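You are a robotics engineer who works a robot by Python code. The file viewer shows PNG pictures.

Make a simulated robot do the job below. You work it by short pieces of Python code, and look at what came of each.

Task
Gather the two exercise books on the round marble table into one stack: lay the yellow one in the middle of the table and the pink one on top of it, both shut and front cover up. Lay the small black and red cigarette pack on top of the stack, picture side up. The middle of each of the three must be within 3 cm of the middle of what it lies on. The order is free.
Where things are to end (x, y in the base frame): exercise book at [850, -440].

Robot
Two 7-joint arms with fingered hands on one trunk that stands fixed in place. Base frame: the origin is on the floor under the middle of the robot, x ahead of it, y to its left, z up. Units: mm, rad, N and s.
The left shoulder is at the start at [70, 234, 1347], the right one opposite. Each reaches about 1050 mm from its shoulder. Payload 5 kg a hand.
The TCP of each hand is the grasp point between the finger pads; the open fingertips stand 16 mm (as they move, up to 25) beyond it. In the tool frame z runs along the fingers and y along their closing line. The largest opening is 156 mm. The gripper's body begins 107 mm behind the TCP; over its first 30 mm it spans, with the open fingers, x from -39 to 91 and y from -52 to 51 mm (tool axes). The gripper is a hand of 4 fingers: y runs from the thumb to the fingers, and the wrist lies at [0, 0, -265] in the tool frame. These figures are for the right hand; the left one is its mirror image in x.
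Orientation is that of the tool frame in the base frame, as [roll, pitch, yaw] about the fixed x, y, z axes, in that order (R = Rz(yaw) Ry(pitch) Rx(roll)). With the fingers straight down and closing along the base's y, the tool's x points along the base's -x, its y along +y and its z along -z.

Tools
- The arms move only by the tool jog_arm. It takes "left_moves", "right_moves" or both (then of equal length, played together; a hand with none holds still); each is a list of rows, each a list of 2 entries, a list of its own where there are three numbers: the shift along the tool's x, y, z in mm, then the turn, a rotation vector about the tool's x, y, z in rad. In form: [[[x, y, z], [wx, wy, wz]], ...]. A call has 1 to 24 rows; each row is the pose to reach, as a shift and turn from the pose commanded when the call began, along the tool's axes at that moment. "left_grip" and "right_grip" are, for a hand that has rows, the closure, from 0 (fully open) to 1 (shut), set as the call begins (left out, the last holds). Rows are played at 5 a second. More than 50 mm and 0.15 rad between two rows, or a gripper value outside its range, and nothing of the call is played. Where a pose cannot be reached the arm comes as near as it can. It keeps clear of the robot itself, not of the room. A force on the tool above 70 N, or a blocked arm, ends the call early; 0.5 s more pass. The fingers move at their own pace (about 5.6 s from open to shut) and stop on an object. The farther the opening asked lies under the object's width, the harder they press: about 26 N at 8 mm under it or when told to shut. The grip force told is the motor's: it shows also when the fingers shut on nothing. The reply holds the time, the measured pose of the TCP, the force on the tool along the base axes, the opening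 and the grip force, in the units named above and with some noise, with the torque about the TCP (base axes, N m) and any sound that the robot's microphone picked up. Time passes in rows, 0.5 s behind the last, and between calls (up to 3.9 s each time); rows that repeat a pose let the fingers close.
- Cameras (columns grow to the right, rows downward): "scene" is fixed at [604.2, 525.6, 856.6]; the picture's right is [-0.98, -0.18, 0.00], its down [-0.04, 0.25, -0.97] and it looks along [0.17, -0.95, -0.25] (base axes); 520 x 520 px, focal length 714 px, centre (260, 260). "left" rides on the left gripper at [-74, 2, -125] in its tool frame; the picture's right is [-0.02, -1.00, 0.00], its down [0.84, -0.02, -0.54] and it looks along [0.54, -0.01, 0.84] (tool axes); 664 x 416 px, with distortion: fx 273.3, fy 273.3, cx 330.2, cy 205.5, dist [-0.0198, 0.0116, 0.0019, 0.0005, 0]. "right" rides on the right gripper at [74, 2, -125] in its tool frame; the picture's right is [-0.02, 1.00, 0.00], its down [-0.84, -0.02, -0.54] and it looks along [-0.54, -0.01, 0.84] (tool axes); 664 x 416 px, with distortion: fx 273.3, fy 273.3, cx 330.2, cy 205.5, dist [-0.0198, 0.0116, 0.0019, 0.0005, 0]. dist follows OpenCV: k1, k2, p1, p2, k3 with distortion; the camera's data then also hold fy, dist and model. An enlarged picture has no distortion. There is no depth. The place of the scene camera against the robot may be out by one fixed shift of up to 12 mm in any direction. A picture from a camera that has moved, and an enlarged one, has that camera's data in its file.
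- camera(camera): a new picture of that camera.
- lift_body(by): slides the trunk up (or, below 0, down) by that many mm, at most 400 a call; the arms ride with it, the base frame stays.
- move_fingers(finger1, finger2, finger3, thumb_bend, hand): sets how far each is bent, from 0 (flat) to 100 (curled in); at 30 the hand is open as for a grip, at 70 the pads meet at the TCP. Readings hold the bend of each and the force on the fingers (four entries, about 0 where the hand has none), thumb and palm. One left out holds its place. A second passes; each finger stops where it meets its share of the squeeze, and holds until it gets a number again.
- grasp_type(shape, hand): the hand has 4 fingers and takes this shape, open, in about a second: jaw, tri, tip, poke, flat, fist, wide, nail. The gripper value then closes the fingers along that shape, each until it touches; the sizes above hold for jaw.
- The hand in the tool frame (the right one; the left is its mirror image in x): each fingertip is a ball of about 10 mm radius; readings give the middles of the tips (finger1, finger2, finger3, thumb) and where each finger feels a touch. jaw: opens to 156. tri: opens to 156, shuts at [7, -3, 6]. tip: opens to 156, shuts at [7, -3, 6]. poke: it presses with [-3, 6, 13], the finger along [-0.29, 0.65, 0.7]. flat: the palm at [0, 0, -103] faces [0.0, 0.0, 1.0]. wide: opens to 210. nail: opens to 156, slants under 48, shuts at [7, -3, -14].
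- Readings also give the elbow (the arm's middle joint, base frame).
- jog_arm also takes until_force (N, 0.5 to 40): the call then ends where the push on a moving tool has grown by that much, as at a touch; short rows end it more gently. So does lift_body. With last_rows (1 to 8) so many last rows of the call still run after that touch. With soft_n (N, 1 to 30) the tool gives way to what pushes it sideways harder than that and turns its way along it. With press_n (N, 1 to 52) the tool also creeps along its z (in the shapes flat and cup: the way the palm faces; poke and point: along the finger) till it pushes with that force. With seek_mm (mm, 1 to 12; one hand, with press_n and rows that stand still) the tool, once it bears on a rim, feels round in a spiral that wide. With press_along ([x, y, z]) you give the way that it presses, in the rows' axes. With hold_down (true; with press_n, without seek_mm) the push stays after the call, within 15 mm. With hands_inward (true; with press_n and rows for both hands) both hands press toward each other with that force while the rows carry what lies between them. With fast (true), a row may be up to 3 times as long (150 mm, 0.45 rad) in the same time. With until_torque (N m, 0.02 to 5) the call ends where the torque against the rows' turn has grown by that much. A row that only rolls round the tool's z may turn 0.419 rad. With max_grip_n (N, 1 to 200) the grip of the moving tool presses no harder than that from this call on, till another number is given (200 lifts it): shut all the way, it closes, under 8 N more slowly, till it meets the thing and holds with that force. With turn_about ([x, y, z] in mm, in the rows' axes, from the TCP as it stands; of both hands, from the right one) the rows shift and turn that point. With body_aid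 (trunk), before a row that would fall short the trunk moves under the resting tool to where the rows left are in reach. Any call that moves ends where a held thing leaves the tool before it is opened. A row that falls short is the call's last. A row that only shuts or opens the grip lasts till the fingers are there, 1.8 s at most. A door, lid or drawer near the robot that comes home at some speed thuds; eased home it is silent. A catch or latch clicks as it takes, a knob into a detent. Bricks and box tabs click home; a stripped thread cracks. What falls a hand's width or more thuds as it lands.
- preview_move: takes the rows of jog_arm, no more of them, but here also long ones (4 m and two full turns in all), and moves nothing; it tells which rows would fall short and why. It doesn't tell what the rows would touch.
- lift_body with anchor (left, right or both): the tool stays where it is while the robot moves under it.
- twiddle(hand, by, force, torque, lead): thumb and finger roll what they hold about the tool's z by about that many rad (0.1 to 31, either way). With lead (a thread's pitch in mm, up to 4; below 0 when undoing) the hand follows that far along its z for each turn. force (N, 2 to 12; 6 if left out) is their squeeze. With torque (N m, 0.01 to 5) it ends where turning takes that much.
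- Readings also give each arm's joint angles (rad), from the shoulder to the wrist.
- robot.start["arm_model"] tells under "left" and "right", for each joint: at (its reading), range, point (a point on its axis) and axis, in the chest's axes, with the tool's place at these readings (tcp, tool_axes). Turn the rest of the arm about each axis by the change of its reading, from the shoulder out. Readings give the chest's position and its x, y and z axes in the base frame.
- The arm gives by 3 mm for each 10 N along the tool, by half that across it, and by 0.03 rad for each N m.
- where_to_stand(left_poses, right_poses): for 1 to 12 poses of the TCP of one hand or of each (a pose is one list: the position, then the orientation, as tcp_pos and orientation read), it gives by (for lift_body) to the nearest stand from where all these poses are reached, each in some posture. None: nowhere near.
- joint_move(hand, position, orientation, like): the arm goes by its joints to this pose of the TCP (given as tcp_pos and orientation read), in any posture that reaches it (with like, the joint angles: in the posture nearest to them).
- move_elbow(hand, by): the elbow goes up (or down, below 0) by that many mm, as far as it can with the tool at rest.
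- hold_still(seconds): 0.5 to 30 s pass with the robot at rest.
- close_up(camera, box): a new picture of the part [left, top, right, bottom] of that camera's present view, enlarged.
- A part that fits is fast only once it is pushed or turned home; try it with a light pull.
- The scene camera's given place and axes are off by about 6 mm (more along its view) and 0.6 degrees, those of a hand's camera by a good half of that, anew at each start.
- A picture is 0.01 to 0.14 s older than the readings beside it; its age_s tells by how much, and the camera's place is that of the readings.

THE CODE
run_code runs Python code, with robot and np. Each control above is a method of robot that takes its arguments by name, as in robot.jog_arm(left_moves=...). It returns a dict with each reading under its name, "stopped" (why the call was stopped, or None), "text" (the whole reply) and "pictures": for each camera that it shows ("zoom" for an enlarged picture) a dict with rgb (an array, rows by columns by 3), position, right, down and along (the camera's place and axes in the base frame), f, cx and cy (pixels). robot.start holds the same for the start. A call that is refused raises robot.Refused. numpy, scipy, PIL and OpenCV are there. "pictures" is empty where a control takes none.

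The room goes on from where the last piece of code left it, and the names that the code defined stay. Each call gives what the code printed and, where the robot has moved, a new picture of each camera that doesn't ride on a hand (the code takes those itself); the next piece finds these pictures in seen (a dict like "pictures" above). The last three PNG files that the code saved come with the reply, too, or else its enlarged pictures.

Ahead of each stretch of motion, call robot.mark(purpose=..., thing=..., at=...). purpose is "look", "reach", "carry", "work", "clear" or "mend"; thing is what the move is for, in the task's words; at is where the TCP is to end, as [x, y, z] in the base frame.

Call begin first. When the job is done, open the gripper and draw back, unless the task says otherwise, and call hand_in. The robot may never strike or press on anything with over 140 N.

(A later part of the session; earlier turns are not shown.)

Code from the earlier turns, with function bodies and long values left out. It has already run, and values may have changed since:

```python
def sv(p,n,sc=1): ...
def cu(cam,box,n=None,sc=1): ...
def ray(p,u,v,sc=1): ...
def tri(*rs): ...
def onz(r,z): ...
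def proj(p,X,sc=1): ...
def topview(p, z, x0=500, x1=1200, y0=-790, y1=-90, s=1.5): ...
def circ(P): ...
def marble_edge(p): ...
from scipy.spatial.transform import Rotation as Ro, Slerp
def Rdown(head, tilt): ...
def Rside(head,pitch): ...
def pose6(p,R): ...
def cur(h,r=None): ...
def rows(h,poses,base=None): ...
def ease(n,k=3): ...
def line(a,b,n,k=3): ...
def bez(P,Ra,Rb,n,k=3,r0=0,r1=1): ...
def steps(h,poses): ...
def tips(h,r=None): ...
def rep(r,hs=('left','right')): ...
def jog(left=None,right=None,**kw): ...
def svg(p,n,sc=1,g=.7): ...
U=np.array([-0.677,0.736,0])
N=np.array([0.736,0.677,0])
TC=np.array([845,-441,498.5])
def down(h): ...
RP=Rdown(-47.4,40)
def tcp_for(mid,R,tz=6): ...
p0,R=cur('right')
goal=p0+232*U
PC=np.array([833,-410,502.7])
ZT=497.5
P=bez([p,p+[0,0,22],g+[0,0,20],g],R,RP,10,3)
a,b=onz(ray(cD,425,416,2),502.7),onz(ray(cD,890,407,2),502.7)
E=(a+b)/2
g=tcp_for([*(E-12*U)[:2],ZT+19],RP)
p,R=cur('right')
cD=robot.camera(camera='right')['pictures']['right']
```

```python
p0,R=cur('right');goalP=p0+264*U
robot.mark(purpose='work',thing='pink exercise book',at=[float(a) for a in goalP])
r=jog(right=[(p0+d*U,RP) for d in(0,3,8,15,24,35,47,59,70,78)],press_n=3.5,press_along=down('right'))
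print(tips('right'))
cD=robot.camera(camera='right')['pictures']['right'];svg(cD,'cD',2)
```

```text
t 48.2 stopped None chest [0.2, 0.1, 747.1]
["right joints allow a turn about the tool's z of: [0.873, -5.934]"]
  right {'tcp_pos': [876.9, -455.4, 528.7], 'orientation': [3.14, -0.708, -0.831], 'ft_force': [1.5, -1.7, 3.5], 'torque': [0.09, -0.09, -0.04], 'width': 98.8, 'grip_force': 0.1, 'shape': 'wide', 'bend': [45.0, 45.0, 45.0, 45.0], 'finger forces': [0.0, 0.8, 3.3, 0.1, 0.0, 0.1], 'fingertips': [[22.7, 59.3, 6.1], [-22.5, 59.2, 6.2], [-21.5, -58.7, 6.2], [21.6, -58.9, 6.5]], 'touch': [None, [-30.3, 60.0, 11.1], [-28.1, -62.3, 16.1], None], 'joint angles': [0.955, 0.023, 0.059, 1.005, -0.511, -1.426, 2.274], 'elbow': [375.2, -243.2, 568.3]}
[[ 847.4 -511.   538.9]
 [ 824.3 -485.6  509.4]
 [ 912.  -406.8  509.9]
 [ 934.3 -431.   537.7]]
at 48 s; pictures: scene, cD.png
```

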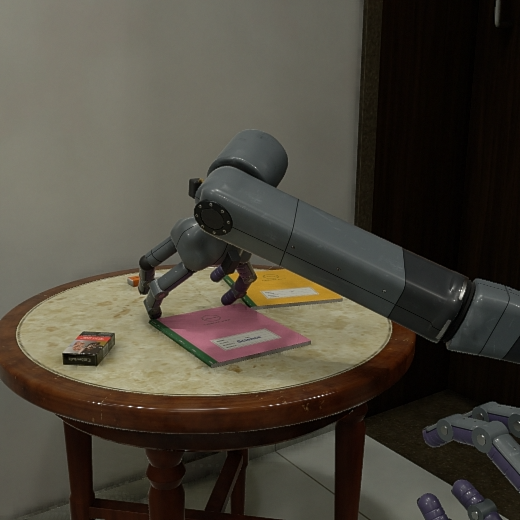

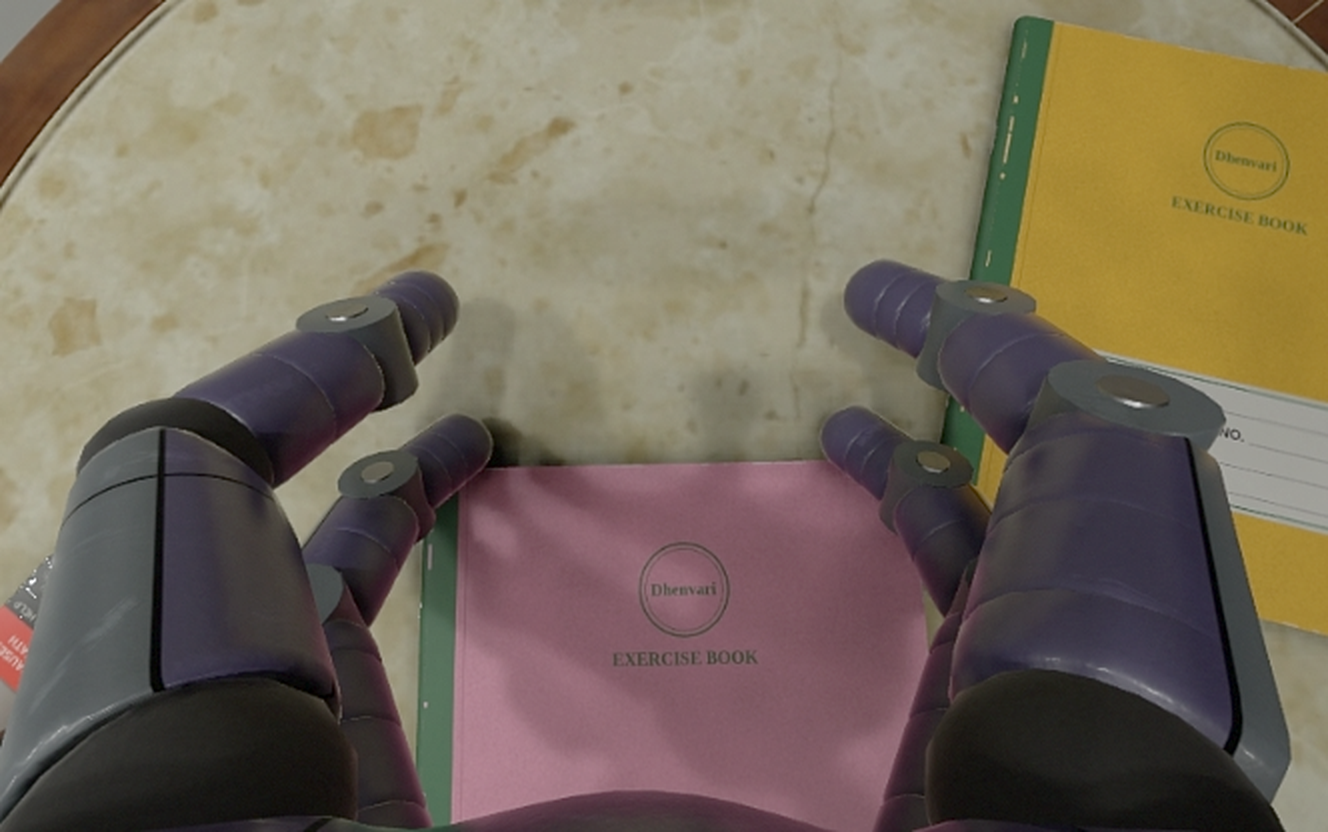

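```python
E=onz(ray(cD,660,463,2),502.7);al=(E-TC)@U;print('top edge along',al)
p0,R=cur('right');d=171-al
r=jog(right=line((p0,RP),(p0+d*U,RP),16,3),press_n=3.5,press_along=down('right'))
print(tips('right'))
cD=robot.camera(camera='right')['pictures']['right'];svg(cD,'cD',2)
cL=robot.camera(camera='left')['pictures']['left'];svg(cL,'cL',2)
zf=cu('scene',[200,260,420,480],'zf',2)
```

```text
top edge along -15.553675855538224
t 51.9 stopped None chest [0.3, 0.1, 747.1]
["right joints allow a turn about the tool's z of: [0.175, -6.283]"]
  right {'tcp_pos': [751.7, -317.4, 530.0], 'orientation': [-3.14, -0.693, -0.831], 'ft_force': [0.5, -1.2, 2.8], 'torque': [-0.14, 0.1, 0.07], 'width': 98.8, 'grip_force': 0.1, 'shape': 'wide', 'bend': [45.0, 45.0, 45.0, 45.0], 'finger forces': [0.0, 2.5, 0.5, 0.0, 0.1, 0.0], 'fingertips': [[22.7, 59.3, 6.1], [-22.5, 58.9, 7.0], [-21.5, -58.7, 6.2], [21.6, -58.9, 6.5]], 'touch': [None, [-28.4, 61.1, 15.2], [-31.1, -58.7, 7.9], None], 'joint angles': [0.609, -0.209, -0.049, 1.58, -0.696, -1.695, 2.257], 'elbow': [297.2, -156.3, 482.7]}
[[ 722.3 -373.2  539.7]
 [ 699.6 -347.7  510.2]
 [ 786.5 -268.5  511.6]
 [ 809.2 -293.   538.9]]
at 52 s; pictures: scene, cD.png, cL.png, zf.png
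```

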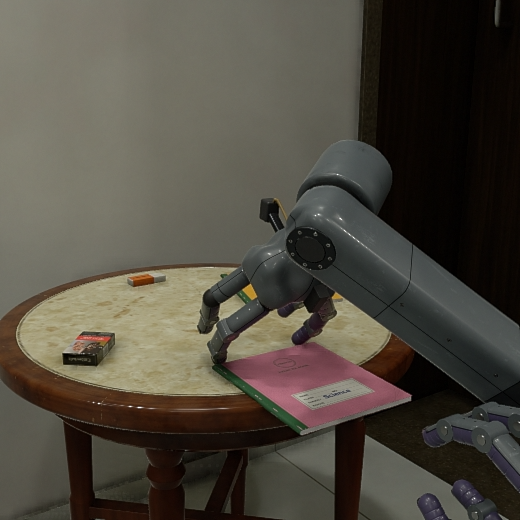

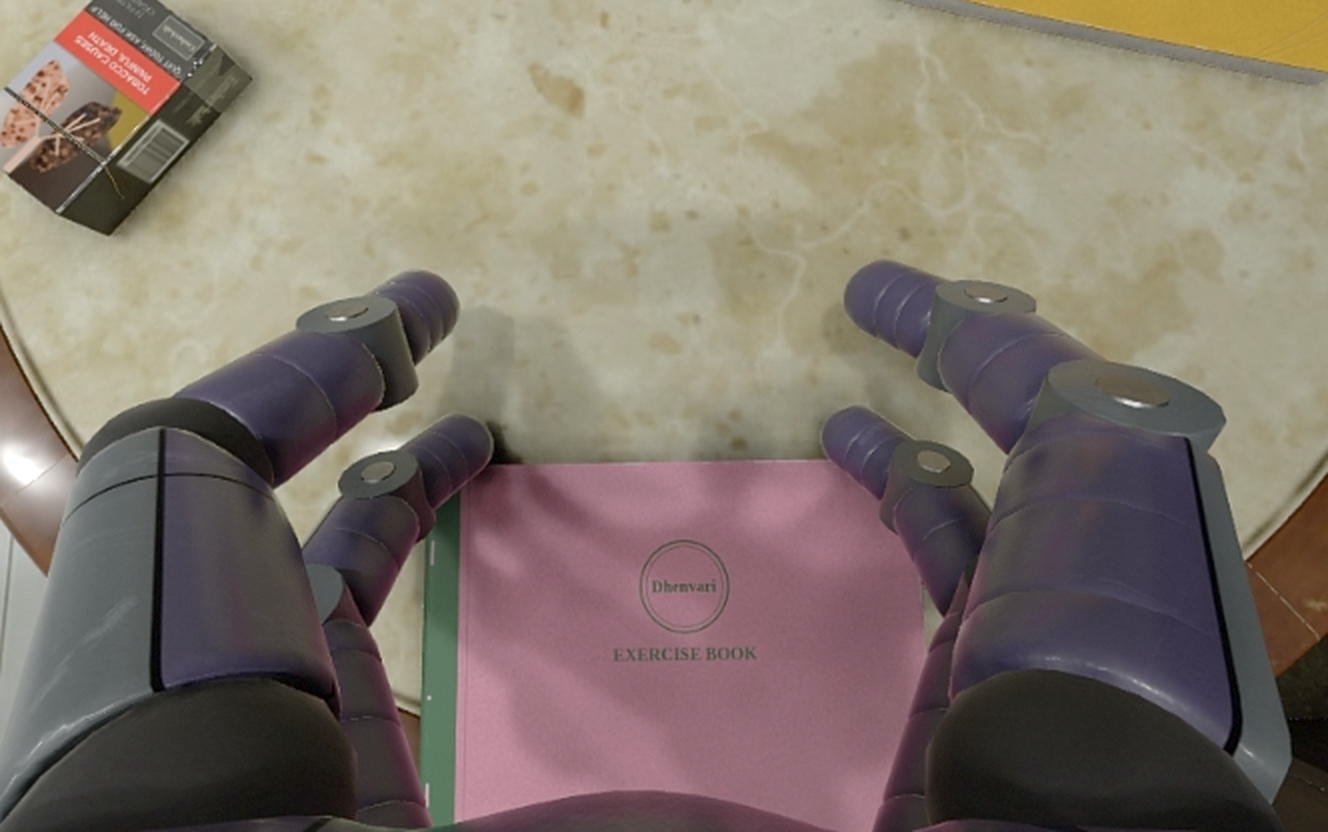

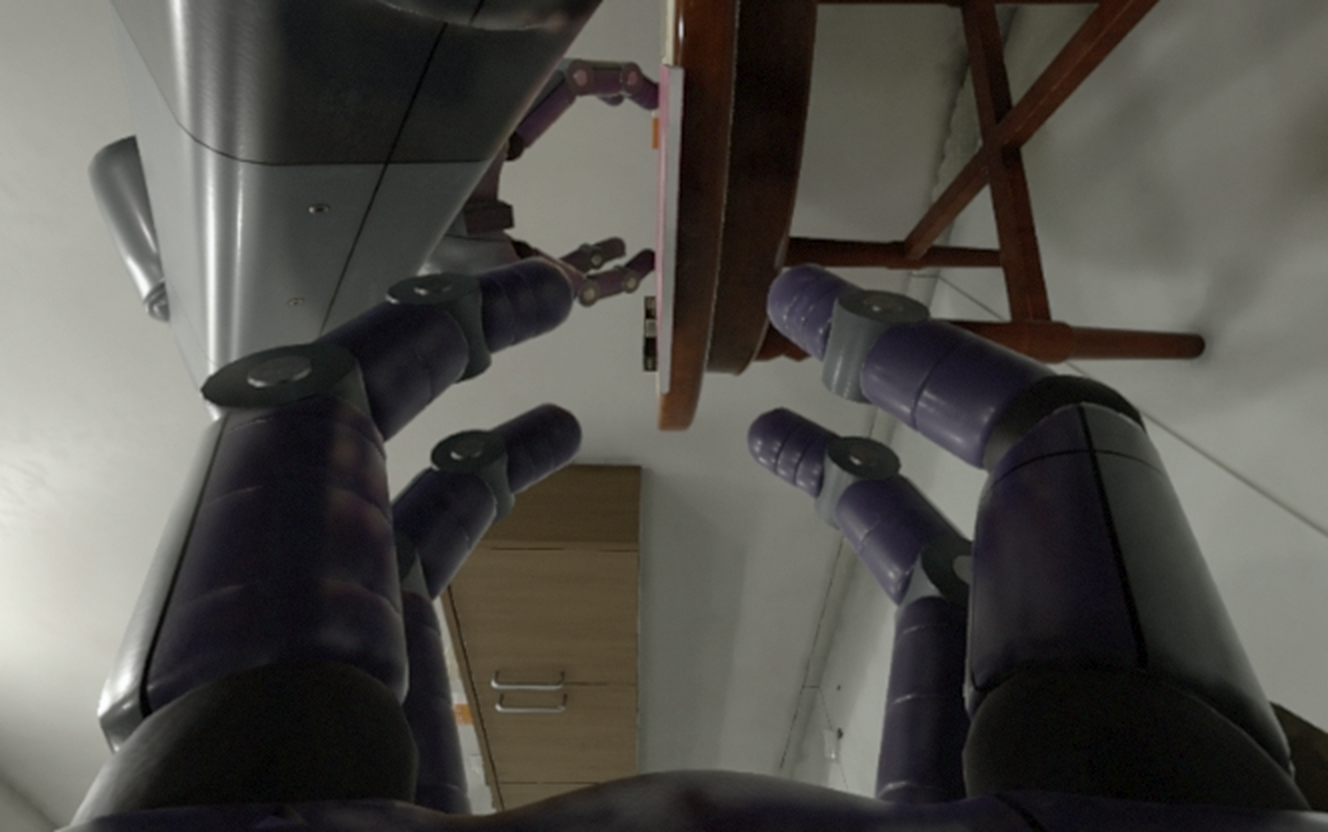

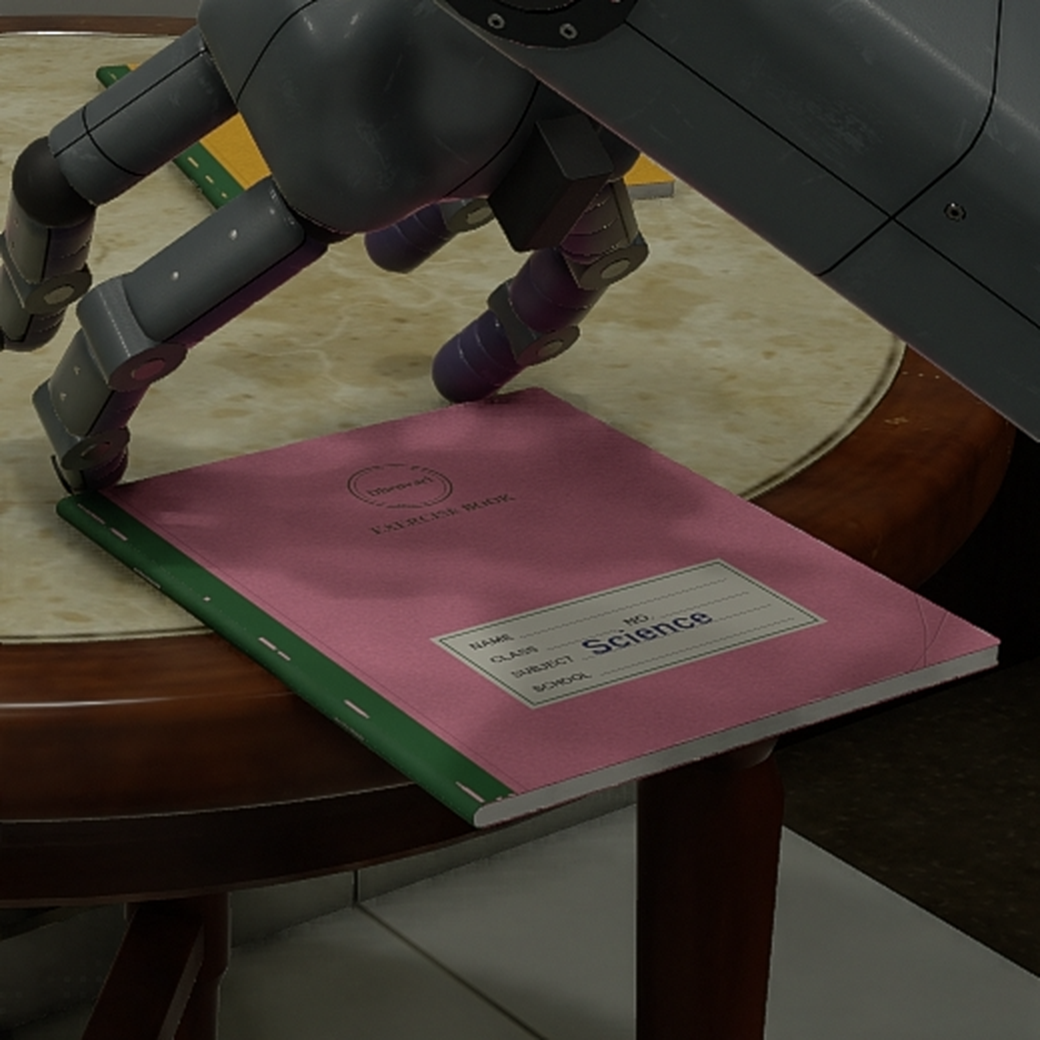

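```python
sp=[onz(ray(cD,*uv,2),501.5) for uv in[(424,565),(421,780)]];fe=[onz(ray(cD,*uv,2),502.7) for uv in[(920,570),(924,700)]];te=[onz(ray(cD,*uv,2),502.7) for uv in[(500,464),(820,459)]]
print('lat',[(q-TC)@N for q in sp+fe],'along',[(q-TC)@U for q in te])
lat=np.mean([(q-TC)@N for q in sp+fe]);al=np.mean([(q-TC)@U for q in te])
NE=TC+lat*N+(al+181)*U;NE[2]=500.1;print('near edge',NE)
print('pred in left cam',proj(cL,NE-75*N,2),proj(cL,NE+75*N,2))
for uv in[(677,67),(665,391)]:
    o,d=ray(cL,*uv,2);X=o+d*((NE-o)@U)/(d@U);print(X,(X-NE)@N)
YC=np.array([765.5,-591.7,0]);Yh=27.3;YT=np.array([847,-441,0.]);YhT=46
def nu(h):
    h=np.radians(h);return np.array([np.cos(h),np.sin(h),0]),np.array([-np.sin(h),np.cos(h),0])
def pushpose(c,h,gap=0,z=ZT+12.3,uo=-28):
    n,u=nu(h);m=c+uo*u-(75+9+gap)*n;m[2]=z;R=Rdown(h,50);return tcp_for(m,R),R
g,RY=pushpose(YC,Yh,8,ZT+21)
p,R=cur('right')
PR=bez([p,p-12*U+[0,0,50],g+[0,10,45],g],R,RY,14,3,r0=.05,r1=.95)
gL=NE-17*U;RL0=Rside(-47.4,0)
PL=[cur('left')]*4+line(cur('left'),(gL,RL0),10,3)
print(g,gL,steps('right',PR),steps('left',PL))
for a,A in PR: print(a,(a+A@[-22,0,6])[2].round(1))
print(robot.preview_move(left_moves=rows('left',PL+[PL[-1]]*3),right_moves=rows('right',PR+[pushpose(YC+(YT-YC)*s,Yh+(YhT-Yh)*s) for s in(0,.5,1)]))['text'])
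```

```text
lat [np.float64(89.5465622699949), np.float64(88.73332472453666), np.float64(-61.15788789840559), np.float64(-59.57571065319885)] along [np.float64(172.62516222649296), np.float64(173.17577545585797)]
near edge [ 616.  -170.8  500.1]
pred in left cam [665.4  77.7] [656.9 396.6]
[ 558.  -224.1  495.6] -78.75807944232805
[ 668.5 -122.5  495.8] 71.35470879477654
[ 705.1 -654.4  539.2] [ 627.5 -183.3  500.1] (np.float64(29.9), 0.122) (np.float64(18.3), 0.001)
[ 752.5 -322.2  538.5] 519.8
[ 751.6 -339.   548.9] 530.2
[ 748.5 -367.4  557.7] 538.8
[ 744.6 -396.5  563.2] 544.1
[ 740.4 -425.9  566.8] 547.5
[ 736.  -455.4  569.1] 549.5
[ 731.5 -484.9  570.2] 550.5
[ 726.9 -514.4  570.3] 550.4
[ 722.2 -543.9  569.4] 549.2
[ 717.6 -573.4  567.1] 546.8
[ 712.9 -602.6  563.1] 542.6
[ 708.3 -631.3  556.1] 535.5
[ 705.7 -648.9  547.2] 526.5
[ 705.1 -654.4  539.2] 518.5
every row is in reach
left fingertips at the last pose, as now bent (base frame): [[616.0, -202.0, 534.0], [648.0, -172.0, 534.0], [648.0, -172.0, 466.0], [615.0, -202.0, 465.0]]
right fingertips at the last pose, as now bent (base frame): [[871.0, -542.0, 541.0], [852.0, -562.0, 507.0], [767.0, -480.0, 508.0], [786.0, -460.0, 541.0]]
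at 52 s; pictures: scene
```

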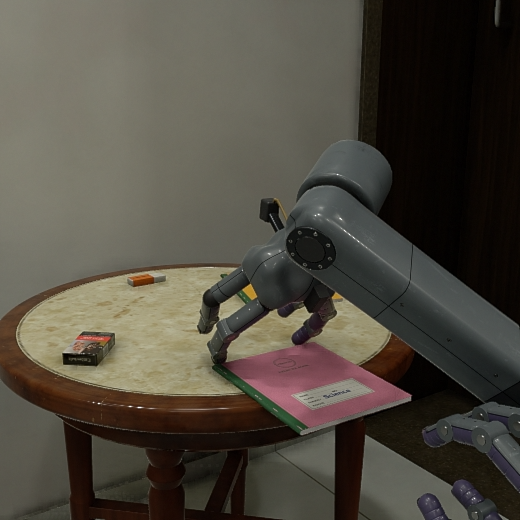

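```python
robot.mark(purpose='reach',thing='yellow exercise book (right hand), pink exercise book (left hand)',at=[float(a) for a in g-[0,0,9]])
r=jog(PL,PR,right_grip=0.66)
print(tips('right'),tips('left'))
cD=robot.camera(camera='right')['pictures']['right'];svg(cD,'cD',2)
cL=robot.camera(camera='left')['pictures']['left'];svg(cL,'cL',2)
zf=cu('scene',[270,310,440,480],'zf',2)
print([proj(cL,t,2) for t in tips('left')],[proj(cD,t,2) for t in tips('right')])
```

```text
t 55.1 stopped None chest [0.4, -0.2, 747.3]
["left joints allow a turn about the tool's z of: [5.76, -2.618]", "right joints allow a turn about the tool's z of: [2.967, -3.665]"]
  left {'tcp_pos': [626.2, -182.5, 499.9], 'orientation': [1.57, 0.002, 0.74], 'ft_force': [-0.4, 0.3, -0.2], 'torque': [-0.02, -0.01, 0.02], 'width': 50.7, 'grip_force': 0.1, 'shape': 'jaw', 'bend': [57.0, 57.0, 57.0, 57.0], 'finger forces': [0.1, 0.0, 0.0, 0.0, 0.1, 0.1], 'fingertips': [[-22.3, 34.5, 6.2], [21.7, 33.2, 6.0], [22.0, -34.9, 5.4], [-22.7, -34.7, 6.9]], 'joint angles': [0.257, 0.356, -0.953, 1.845, -0.504, -0.199, 0.915], 'elbow': [173.7, 331.0, 425.8]}
  right {'tcp_pos': [706.3, -653.3, 534.9], 'orientation': [-3.138, -0.875, 0.474], 'ft_force': [0.2, 1.0, -0.2], 'torque': [0.01, 0.04, 0.05], 'width': 71.1, 'grip_force': 0.0, 'shape': 'wide', 'bend': [52.0, 52.0, 52.0, 52.0], 'finger forces': [0.1, 0.0, 0.1, 0.0, 0.0, 0.0], 'fingertips': [[22.4, 45.2, 6.0], [-22.4, 45.1, 5.7], [-22.0, -44.7, 5.9], [22.1, -45.5, 5.4]], 'joint angles': [0.759, 0.489, 0.648, 1.281, 0.702, -1.778, 0.579], 'elbow': [296.8, -414.3, 549.7]}
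[[ 743.9 -684.8  548.1]
 [ 718.1 -697.9  513.9]
 [ 677.3 -617.9  514.3]
 [ 701.7 -604.5  548.5]] [[ 613.9 -202.   534.4]
 [ 646.3 -172.2  533.1]
 [ 646.1 -171.7  465. ]
 [ 614.1 -203.   465.3]]
[array([522.4, 292.6]), array([543.7, 436. ]), array([775.2, 442.2]), array([797.4, 295.9])] [array([829.1, 294.4]), array([807.4, 439.9]), array([503.8, 444. ]), array([469.3, 304.4])]
at 55 s; pictures: scene, cD.png, cL.png, zf.png
```

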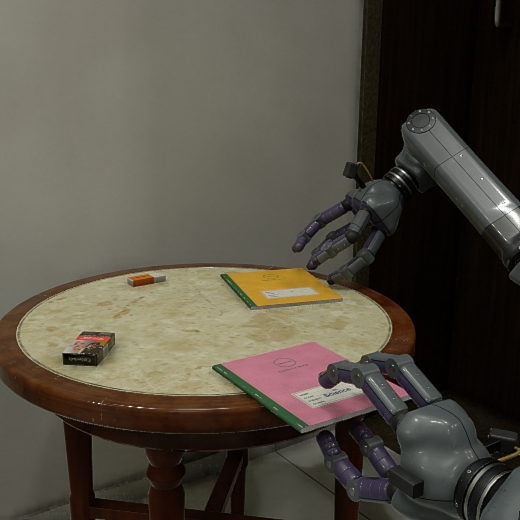

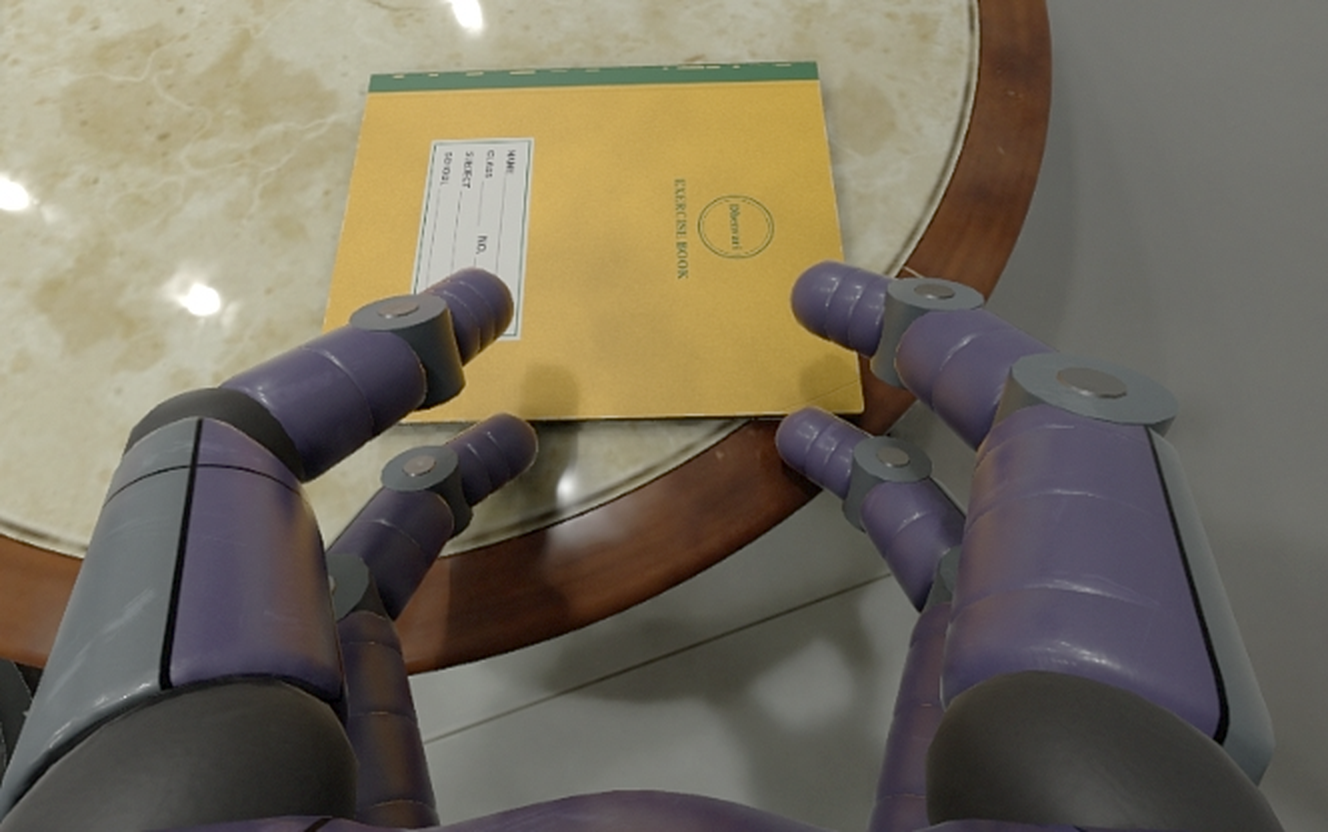

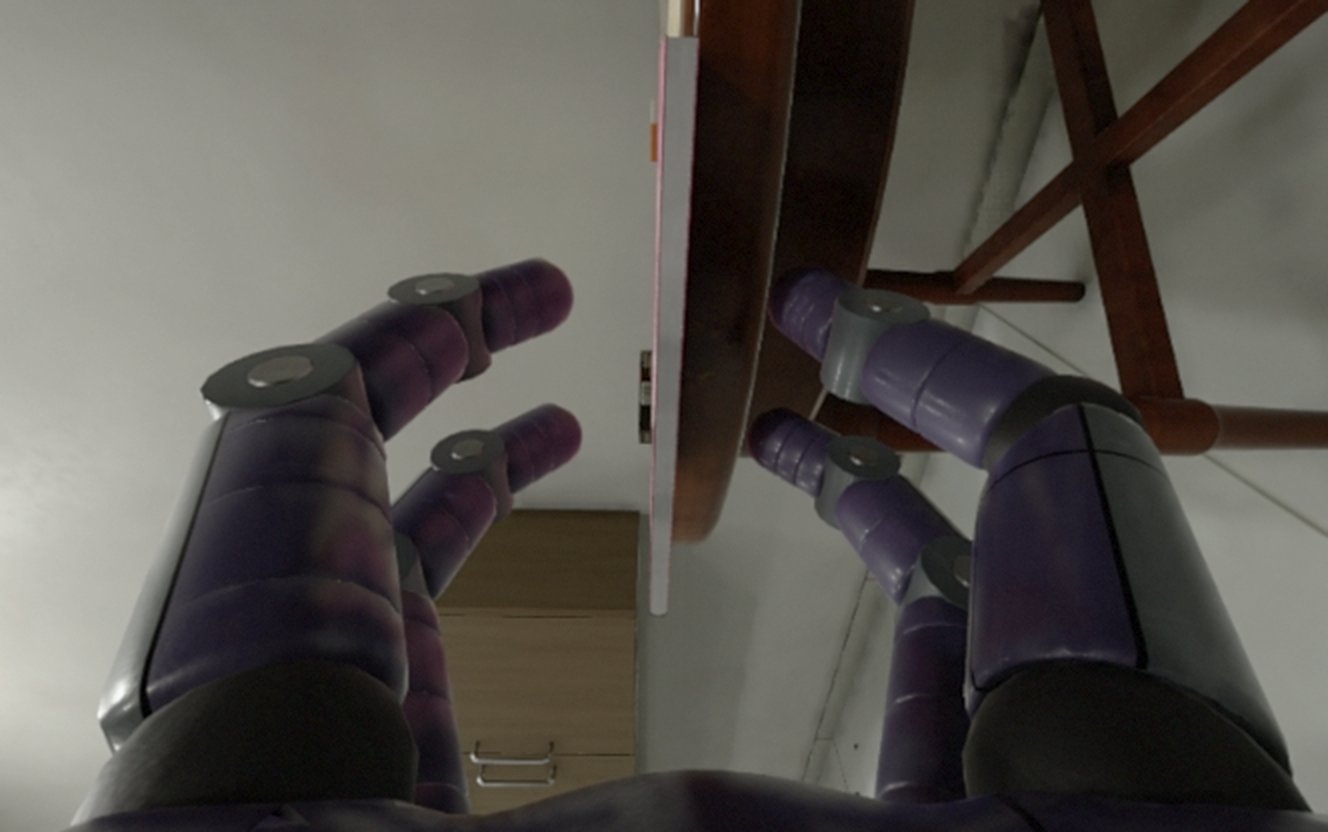

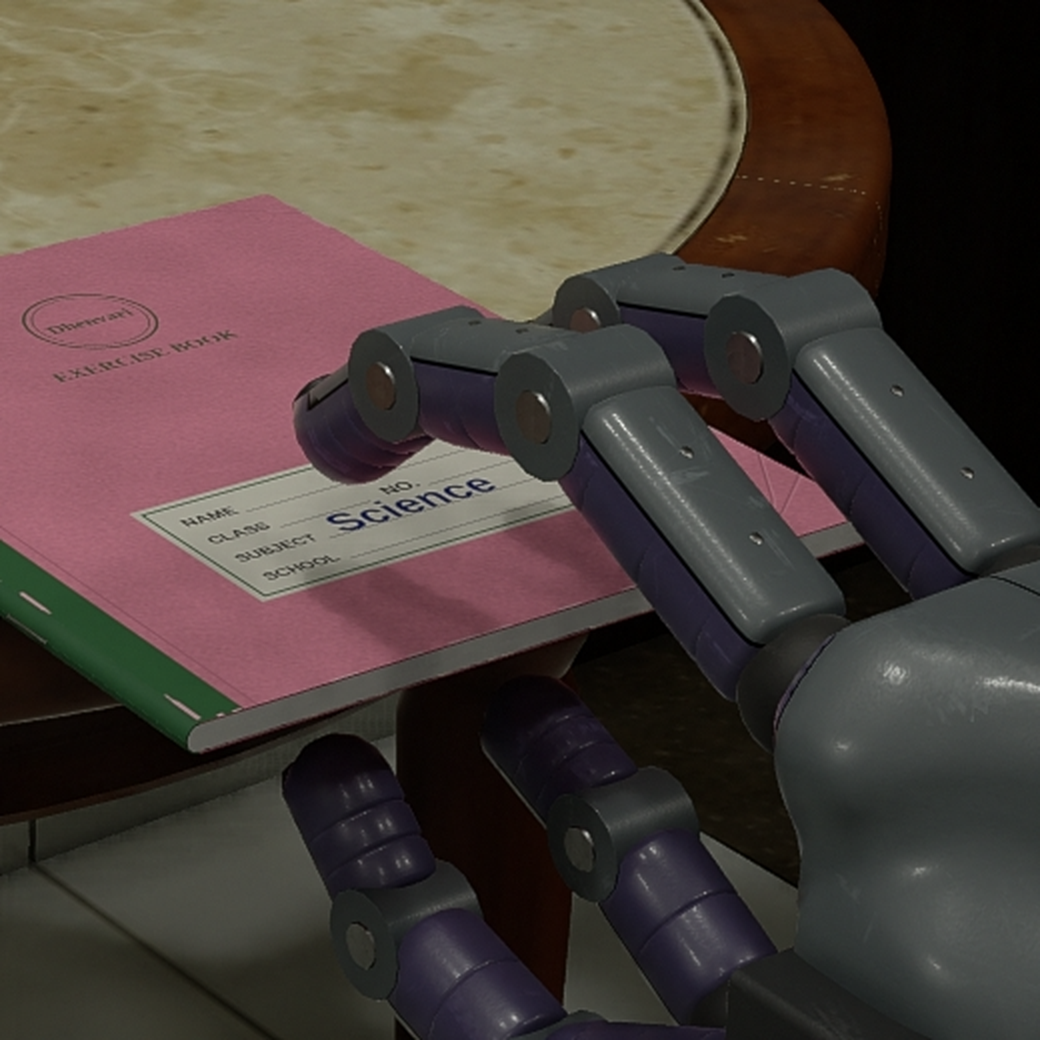

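```python
Q=np.array([onz(ray(cD,*uv,2),502.5) for uv in[(371,74),(818,62),(863,411)]]);print(Q,(Q[0]+Q[2])/2,np.degrees(np.arctan2(*(Q[1]-Q[2])[[1,0]])))
YC=(Q[0]+Q[2])/2;YC[2]=0
n,u=nu(Yh);print('tips n,u',(tips('right')[1:3]-YC)@n,(tips('right')[1:3]-YC)@u)
p,R=cur('right')
r=jog(right=line((p,R),(p+[0,0,-8],RY),3,1),until_force=2);print(tips('right'))
p0,R=cur('right');zb=tips('right')[1:3,2].mean()
robot.mark(purpose='work',thing='yellow exercise book',at=[float(a) for a in pushpose(YT,YhT)[0]])
P=[(p0,RY),pushpose(YC,Yh,3,zb)]+[pushpose(YC+(YT-YC)*s,Yh+(YhT-Yh)*min(1,s*1.5),0,zb) for s in(0.01,0.05,.1,.16,.22,.28,.34,.4,.46,.5)]
r=jog(right=P,press_n=3.5,press_along=down('right'));print(tips('right'))
cD=robot.camera(camera='right')['pictures']['right'];svg(cD,'cD',2)
```

```text
[[ 787.8 -481.5  502.5]
 [ 870.7 -644.4  502.5]
 [ 738.8 -711.6  502.5]] [ 763.3 -596.5  502.5] 26.998994913851497
tips n,u [-86.6 -86.2] [-69.3  20.4]
t 56.4 stopped stopped in row 3 (right hand): the force on the tool changed by as much as was asked; the commanded pose now lies on the row's line, as far along as the tool got chest [0.3, -0.1, 747.3]
["right joints allow a turn about the tool's z of: [2.967, -3.84]", "stopped in row 3 (right hand): the force on the tool changed by as much as was asked; the commanded pose now lies on the row's line, as far along as the tool got"]
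  right {'tcp_pos': [705.3, -653.8, 531.1], 'orientation': [-3.14, -0.874, 0.472], 'ft_force': [0.2, 0.7, 1.3], 'torque': [-0.03, -0.02, 0.01], 'width': 71.1, 'grip_force': 0.0, 'shape': 'wide', 'bend': [52.0, 52.0, 52.0, 52.0], 'finger forces': [0.0, 1.2, 0.0, 0.1, 0.0, 0.1], 'fingertips': [[22.4, 45.2, 6.0], [-22.4, 45.1, 5.7], [-22.0, -44.7, 5.9], [22.1, -45.5, 5.4]], 'touch': [None, [-28.4, 46.2, 16.9], None, None], 'joint angles': [0.752, 0.487, 0.648, 1.279, 0.702, -1.77, 0.574], 'elbow': [296.7, -413.3, 544.6]}
[[ 742.8 -685.4  544.4]
 [ 716.9 -698.5  510.2]
 [ 676.4 -618.4  510.5]
 [ 700.9 -605.   544.6]]
t 59.2 stopped None chest [0.2, 0.0, 747.3]
["right joints allow a turn about the tool's z of: [2.793, -3.491]"]
  right {'tcp_pos': [767.4, -589.5, 530.7], 'orientation': [3.137, -0.868, 0.732], 'ft_force': [0.3, -0.2, 4.2], 'torque': [0.11, 0.09, -0.01], 'width': 71.1, 'grip_force': 0.1, 'shape': 'wide', 'bend': [52.0, 52.0, 51.0, 52.0], 'finger forces': [0.1, 0.6, 3.0, 0.1, 0.0, 0.0], 'fingertips': [[22.4, 45.2, 6.0], [-22.4, 45.1, 5.7], [-22.0, -45.5, 5.4], [22.1, -45.5, 5.4]], 'touch': [None, [-21.1, 45.9, 17.3], [-28.3, -46.5, 16.6], None], 'joint angles': [0.935, 0.511, 0.466, 1.0, 0.77, -1.768, 0.422], 'elbow': [327.5, -416.8, 595.1]}
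[[ 811.7 -610.5  544. ]
 [ 789.9 -629.9  510.1]
 [ 729.6 -562.3  510.3]
 [ 750.8 -543.3  543.9]]
at 59 s; pictures: scene, cD.png
```

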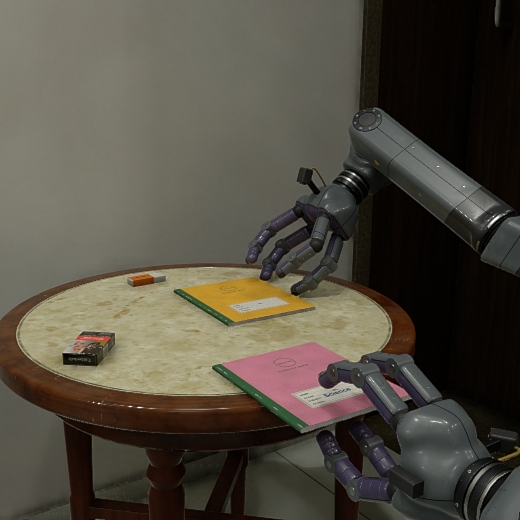

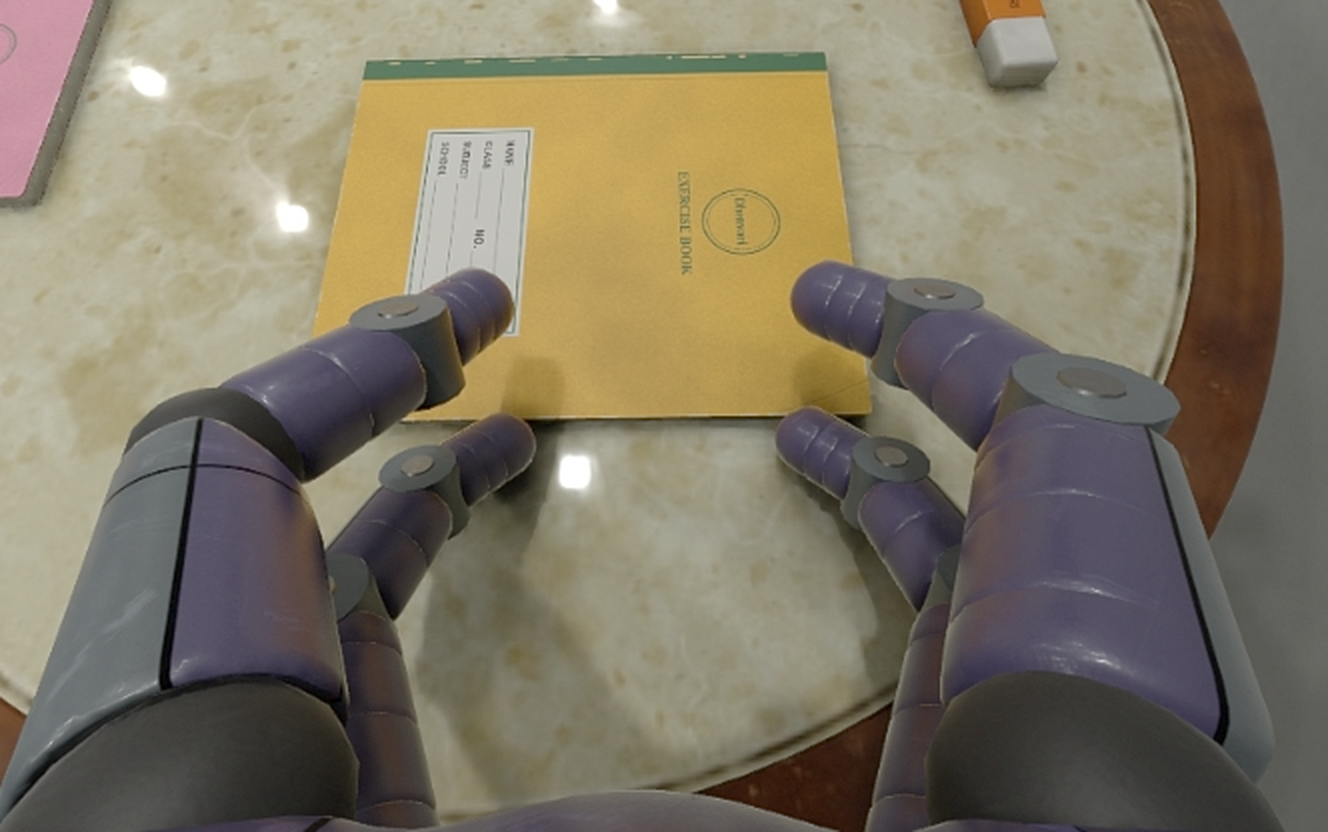

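```python
Q=np.array([onz(ray(cD,*uv,2),502.5) for uv in[(365,61),(825,52),(872,412)]]);Yc=(Q[0]+Q[2])/2;hn=np.degrees(np.arctan2(*(Q[1]-Q[2])[[1,0]]));print(Yc,hn)
p0,R0=cur('right');YT=np.array([847,-442.5,502.5]);h0=np.degrees(np.arctan2(R0[0,1],-R0[1,1]));print(h0)
P=[]
for s in ease(9,2):
    dh=(YhT-h0)*s;Rz=Ro.from_euler('z',dh,degrees=True).as_matrix()
    P.append((Yc+(YT-Yc)*s+Rz@(p0-Yc),Rdown(h0+dh,50)))
r=jog(right=P,press_n=3.5,press_along=down('right'));print(tips('right'))
cD=robot.camera(camera='right')['pictures']['right'];svg(cD,'cD',2)
```

```text
[ 807.5 -519.9  502.5] 41.31291033911199
41.73972451240135
t 61.4 stopped None chest [0.2, 0.0, 747.3]
["right joints allow a turn about the tool's z of: [2.793, -3.491]"]
  right {'tcp_pos': [813.3, -514.4, 530.4], 'orientation': [-3.138, -0.872, 0.796], 'ft_force': [-1.0, -1.2, 2.9], 'torque': [-0.08, 0.01, -0.04], 'width': 71.0, 'grip_force': 0.0, 'shape': 'wide', 'bend': [52.0, 52.0, 51.0, 52.0], 'finger forces': [0.0, 2.5, 1.2, 0.0, 0.1, 0.1], 'fingertips': [[22.4, 45.2, 6.0], [-21.1, 44.4, 6.9], [-21.9, -46.0, 6.7], [22.1, -45.5, 5.4]], 'touch': [None, [-25.1, 45.8, 18.0], [-25.7, -46.9, 18.0], None], 'joint angles': [0.986, 0.424, 0.384, 0.967, 0.757, -1.726, 0.442], 'elbow': [351.7, -387.8, 598.9]}
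[[ 859.  -532.3  543.6]
 [ 839.3 -551.3  509.7]
 [ 774.1 -488.7  509.4]
 [ 793.5 -469.5  544. ]]
at 61 s; pictures: scene, cD.png
```

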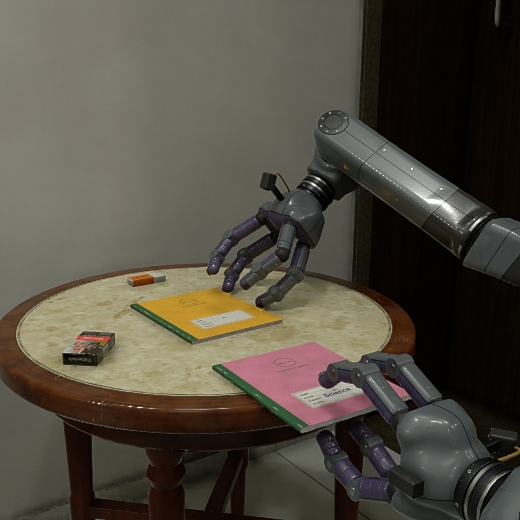

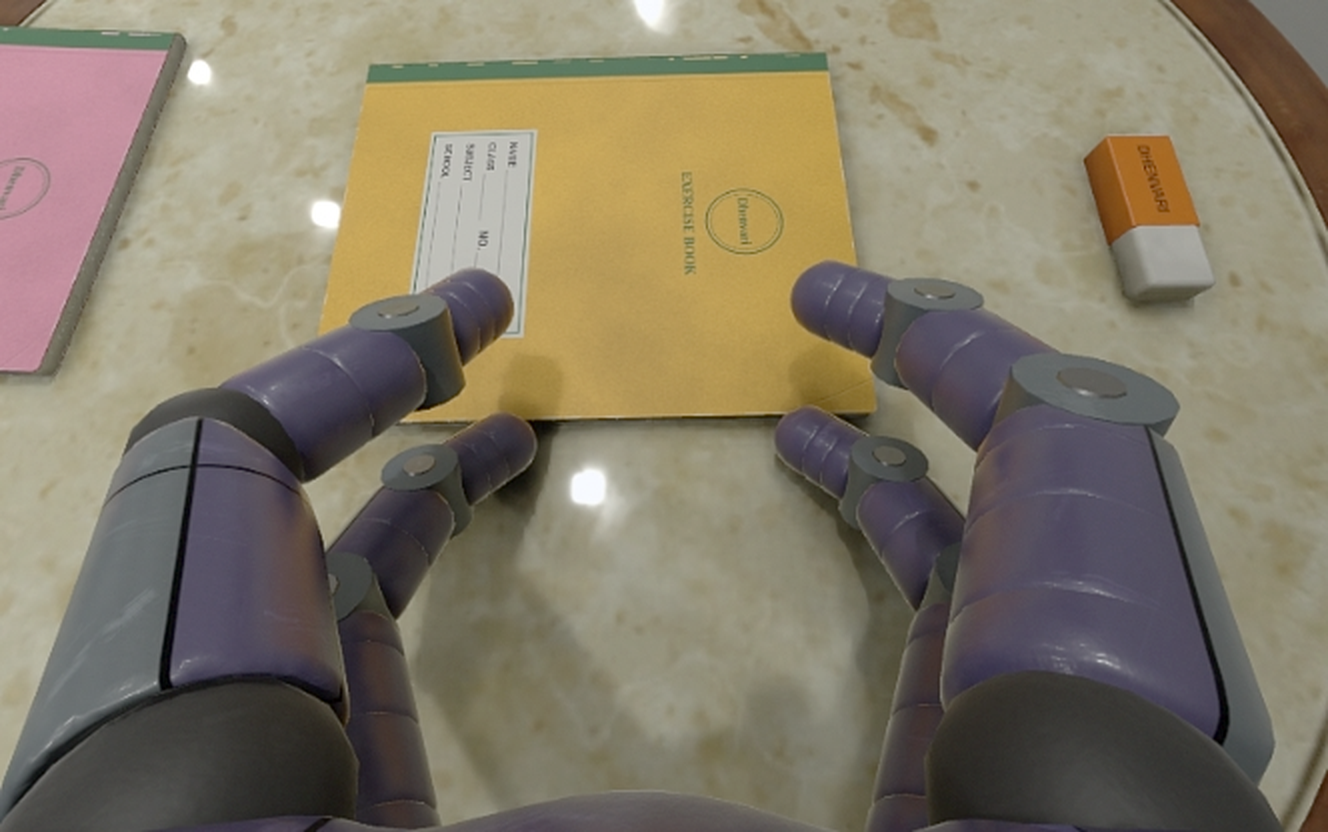

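```python
Q=np.array([onz(ray(cD,*uv,2),502.5) for uv in[(369,64),(826,52),(876,411)]]);Yc=(Q[0]+Q[2])/2;hn=np.degrees(np.arctan2(*(Q[1]-Q[2])[[1,0]]));print('yellow',Yc,hn)
print('pink far corners',onz(ray(cD,175,32,2),502.5),onz(ray(cD,37,372,2),502.7))
nY,uY=nu(hn)
RH=Rdown(3,40);HP=Yc-58*uY
hov=np.array([HP[0],HP[1],565])-RH@np.array([-22,-55,6])
robot.mark(purpose='reach',thing='pink exercise book',at=[float(a) for a in cur('left')[0]])
p,R=cur('right')
PR=bez([p,p-8*nY+[0,0,45],hov],R,RH,10,2,r0=.1)
print(hov,steps('right',PR))
r=jog([cur('left')]*10,PR,left_grip=1.0,right_grip=0.56)
cL=robot.camera(camera='left')['pictures']['left'];svg(cL,'cL',2)
cD=robot.camera(camera='right')['pictures']['right'];svg(cD,'cD',2)
zf=cu('scene',[0,150,440,520],'zf',2)
```

```text
yellow [ 849.2 -444.2  502.5] 45.67448231890895
pink far corners [ 790.2 -253.3  502.5] [ 679.2 -356.1  502.7]
[ 906.6 -539.   583.7] (np.float64(13.6), 0.094)
t 63.9 stopped None chest [0.5, -0.2, 747.3]
["left joints allow a turn about the tool's z of: [5.76, -2.618]", "right joints allow a turn about the tool's z of: [2.094, -4.538]"]
  left {'tcp_pos': [626.3, -182.4, 499.9], 'orientation': [1.57, 0.002, 0.74], 'ft_force': [0.7, -0.5, 1.1], 'torque': [-0.02, 0.02, -0.02], 'width': 3.0, 'grip_force': 26.1, 'shape': 'jaw', 'bend': [69.0, 69.0, 70.0, 69.0], 'finger forces': [4.4, 3.8, 4.1, 0.0, 3.9, 0.0], 'fingertips': [[-22.1, 11.2, 5.6], [21.7, 10.6, 6.2], [21.2, -9.7, 5.4], [-22.2, -10.2, 5.4]], 'touch': [[-21.3, 2.8, 6.1], [22.1, 3.8, 6.1], [21.9, -2.1, 6.3], [-21.7, -2.1, 5.7]], 'joint angles': [0.257, 0.356, -0.953, 1.845, -0.504, -0.201, 0.916], 'elbow': [172.4, 332.9, 424.7]}
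  right {'tcp_pos': [905.0, -540.0, 583.7], 'orientation': [-3.137, -0.705, 0.048], 'ft_force': [0.7, -0.1, 0.0], 'torque': [0.01, -0.01, 0.01], 'width': 92.4, 'grip_force': 0.0, 'shape': 'wide', 'bend': [46.0, 46.0, 46.0, 47.0], 'finger forces': [0.0, 0.0, 0.0, 0.0, 0.0, 0.1], 'fingertips': [[22.5, 56.0, 5.7], [-22.1, 56.0, 5.6], [-21.8, -56.1, 5.7], [22.3, -56.1, 6.1]], 'joint angles': [1.129, 0.319, 0.154, 0.899, 0.258, -1.396, 1.206], 'elbow': [383.0, -348.3, 635.1]}
at 64 s; pictures: scene, cL.png, cD.png, zf.png
```

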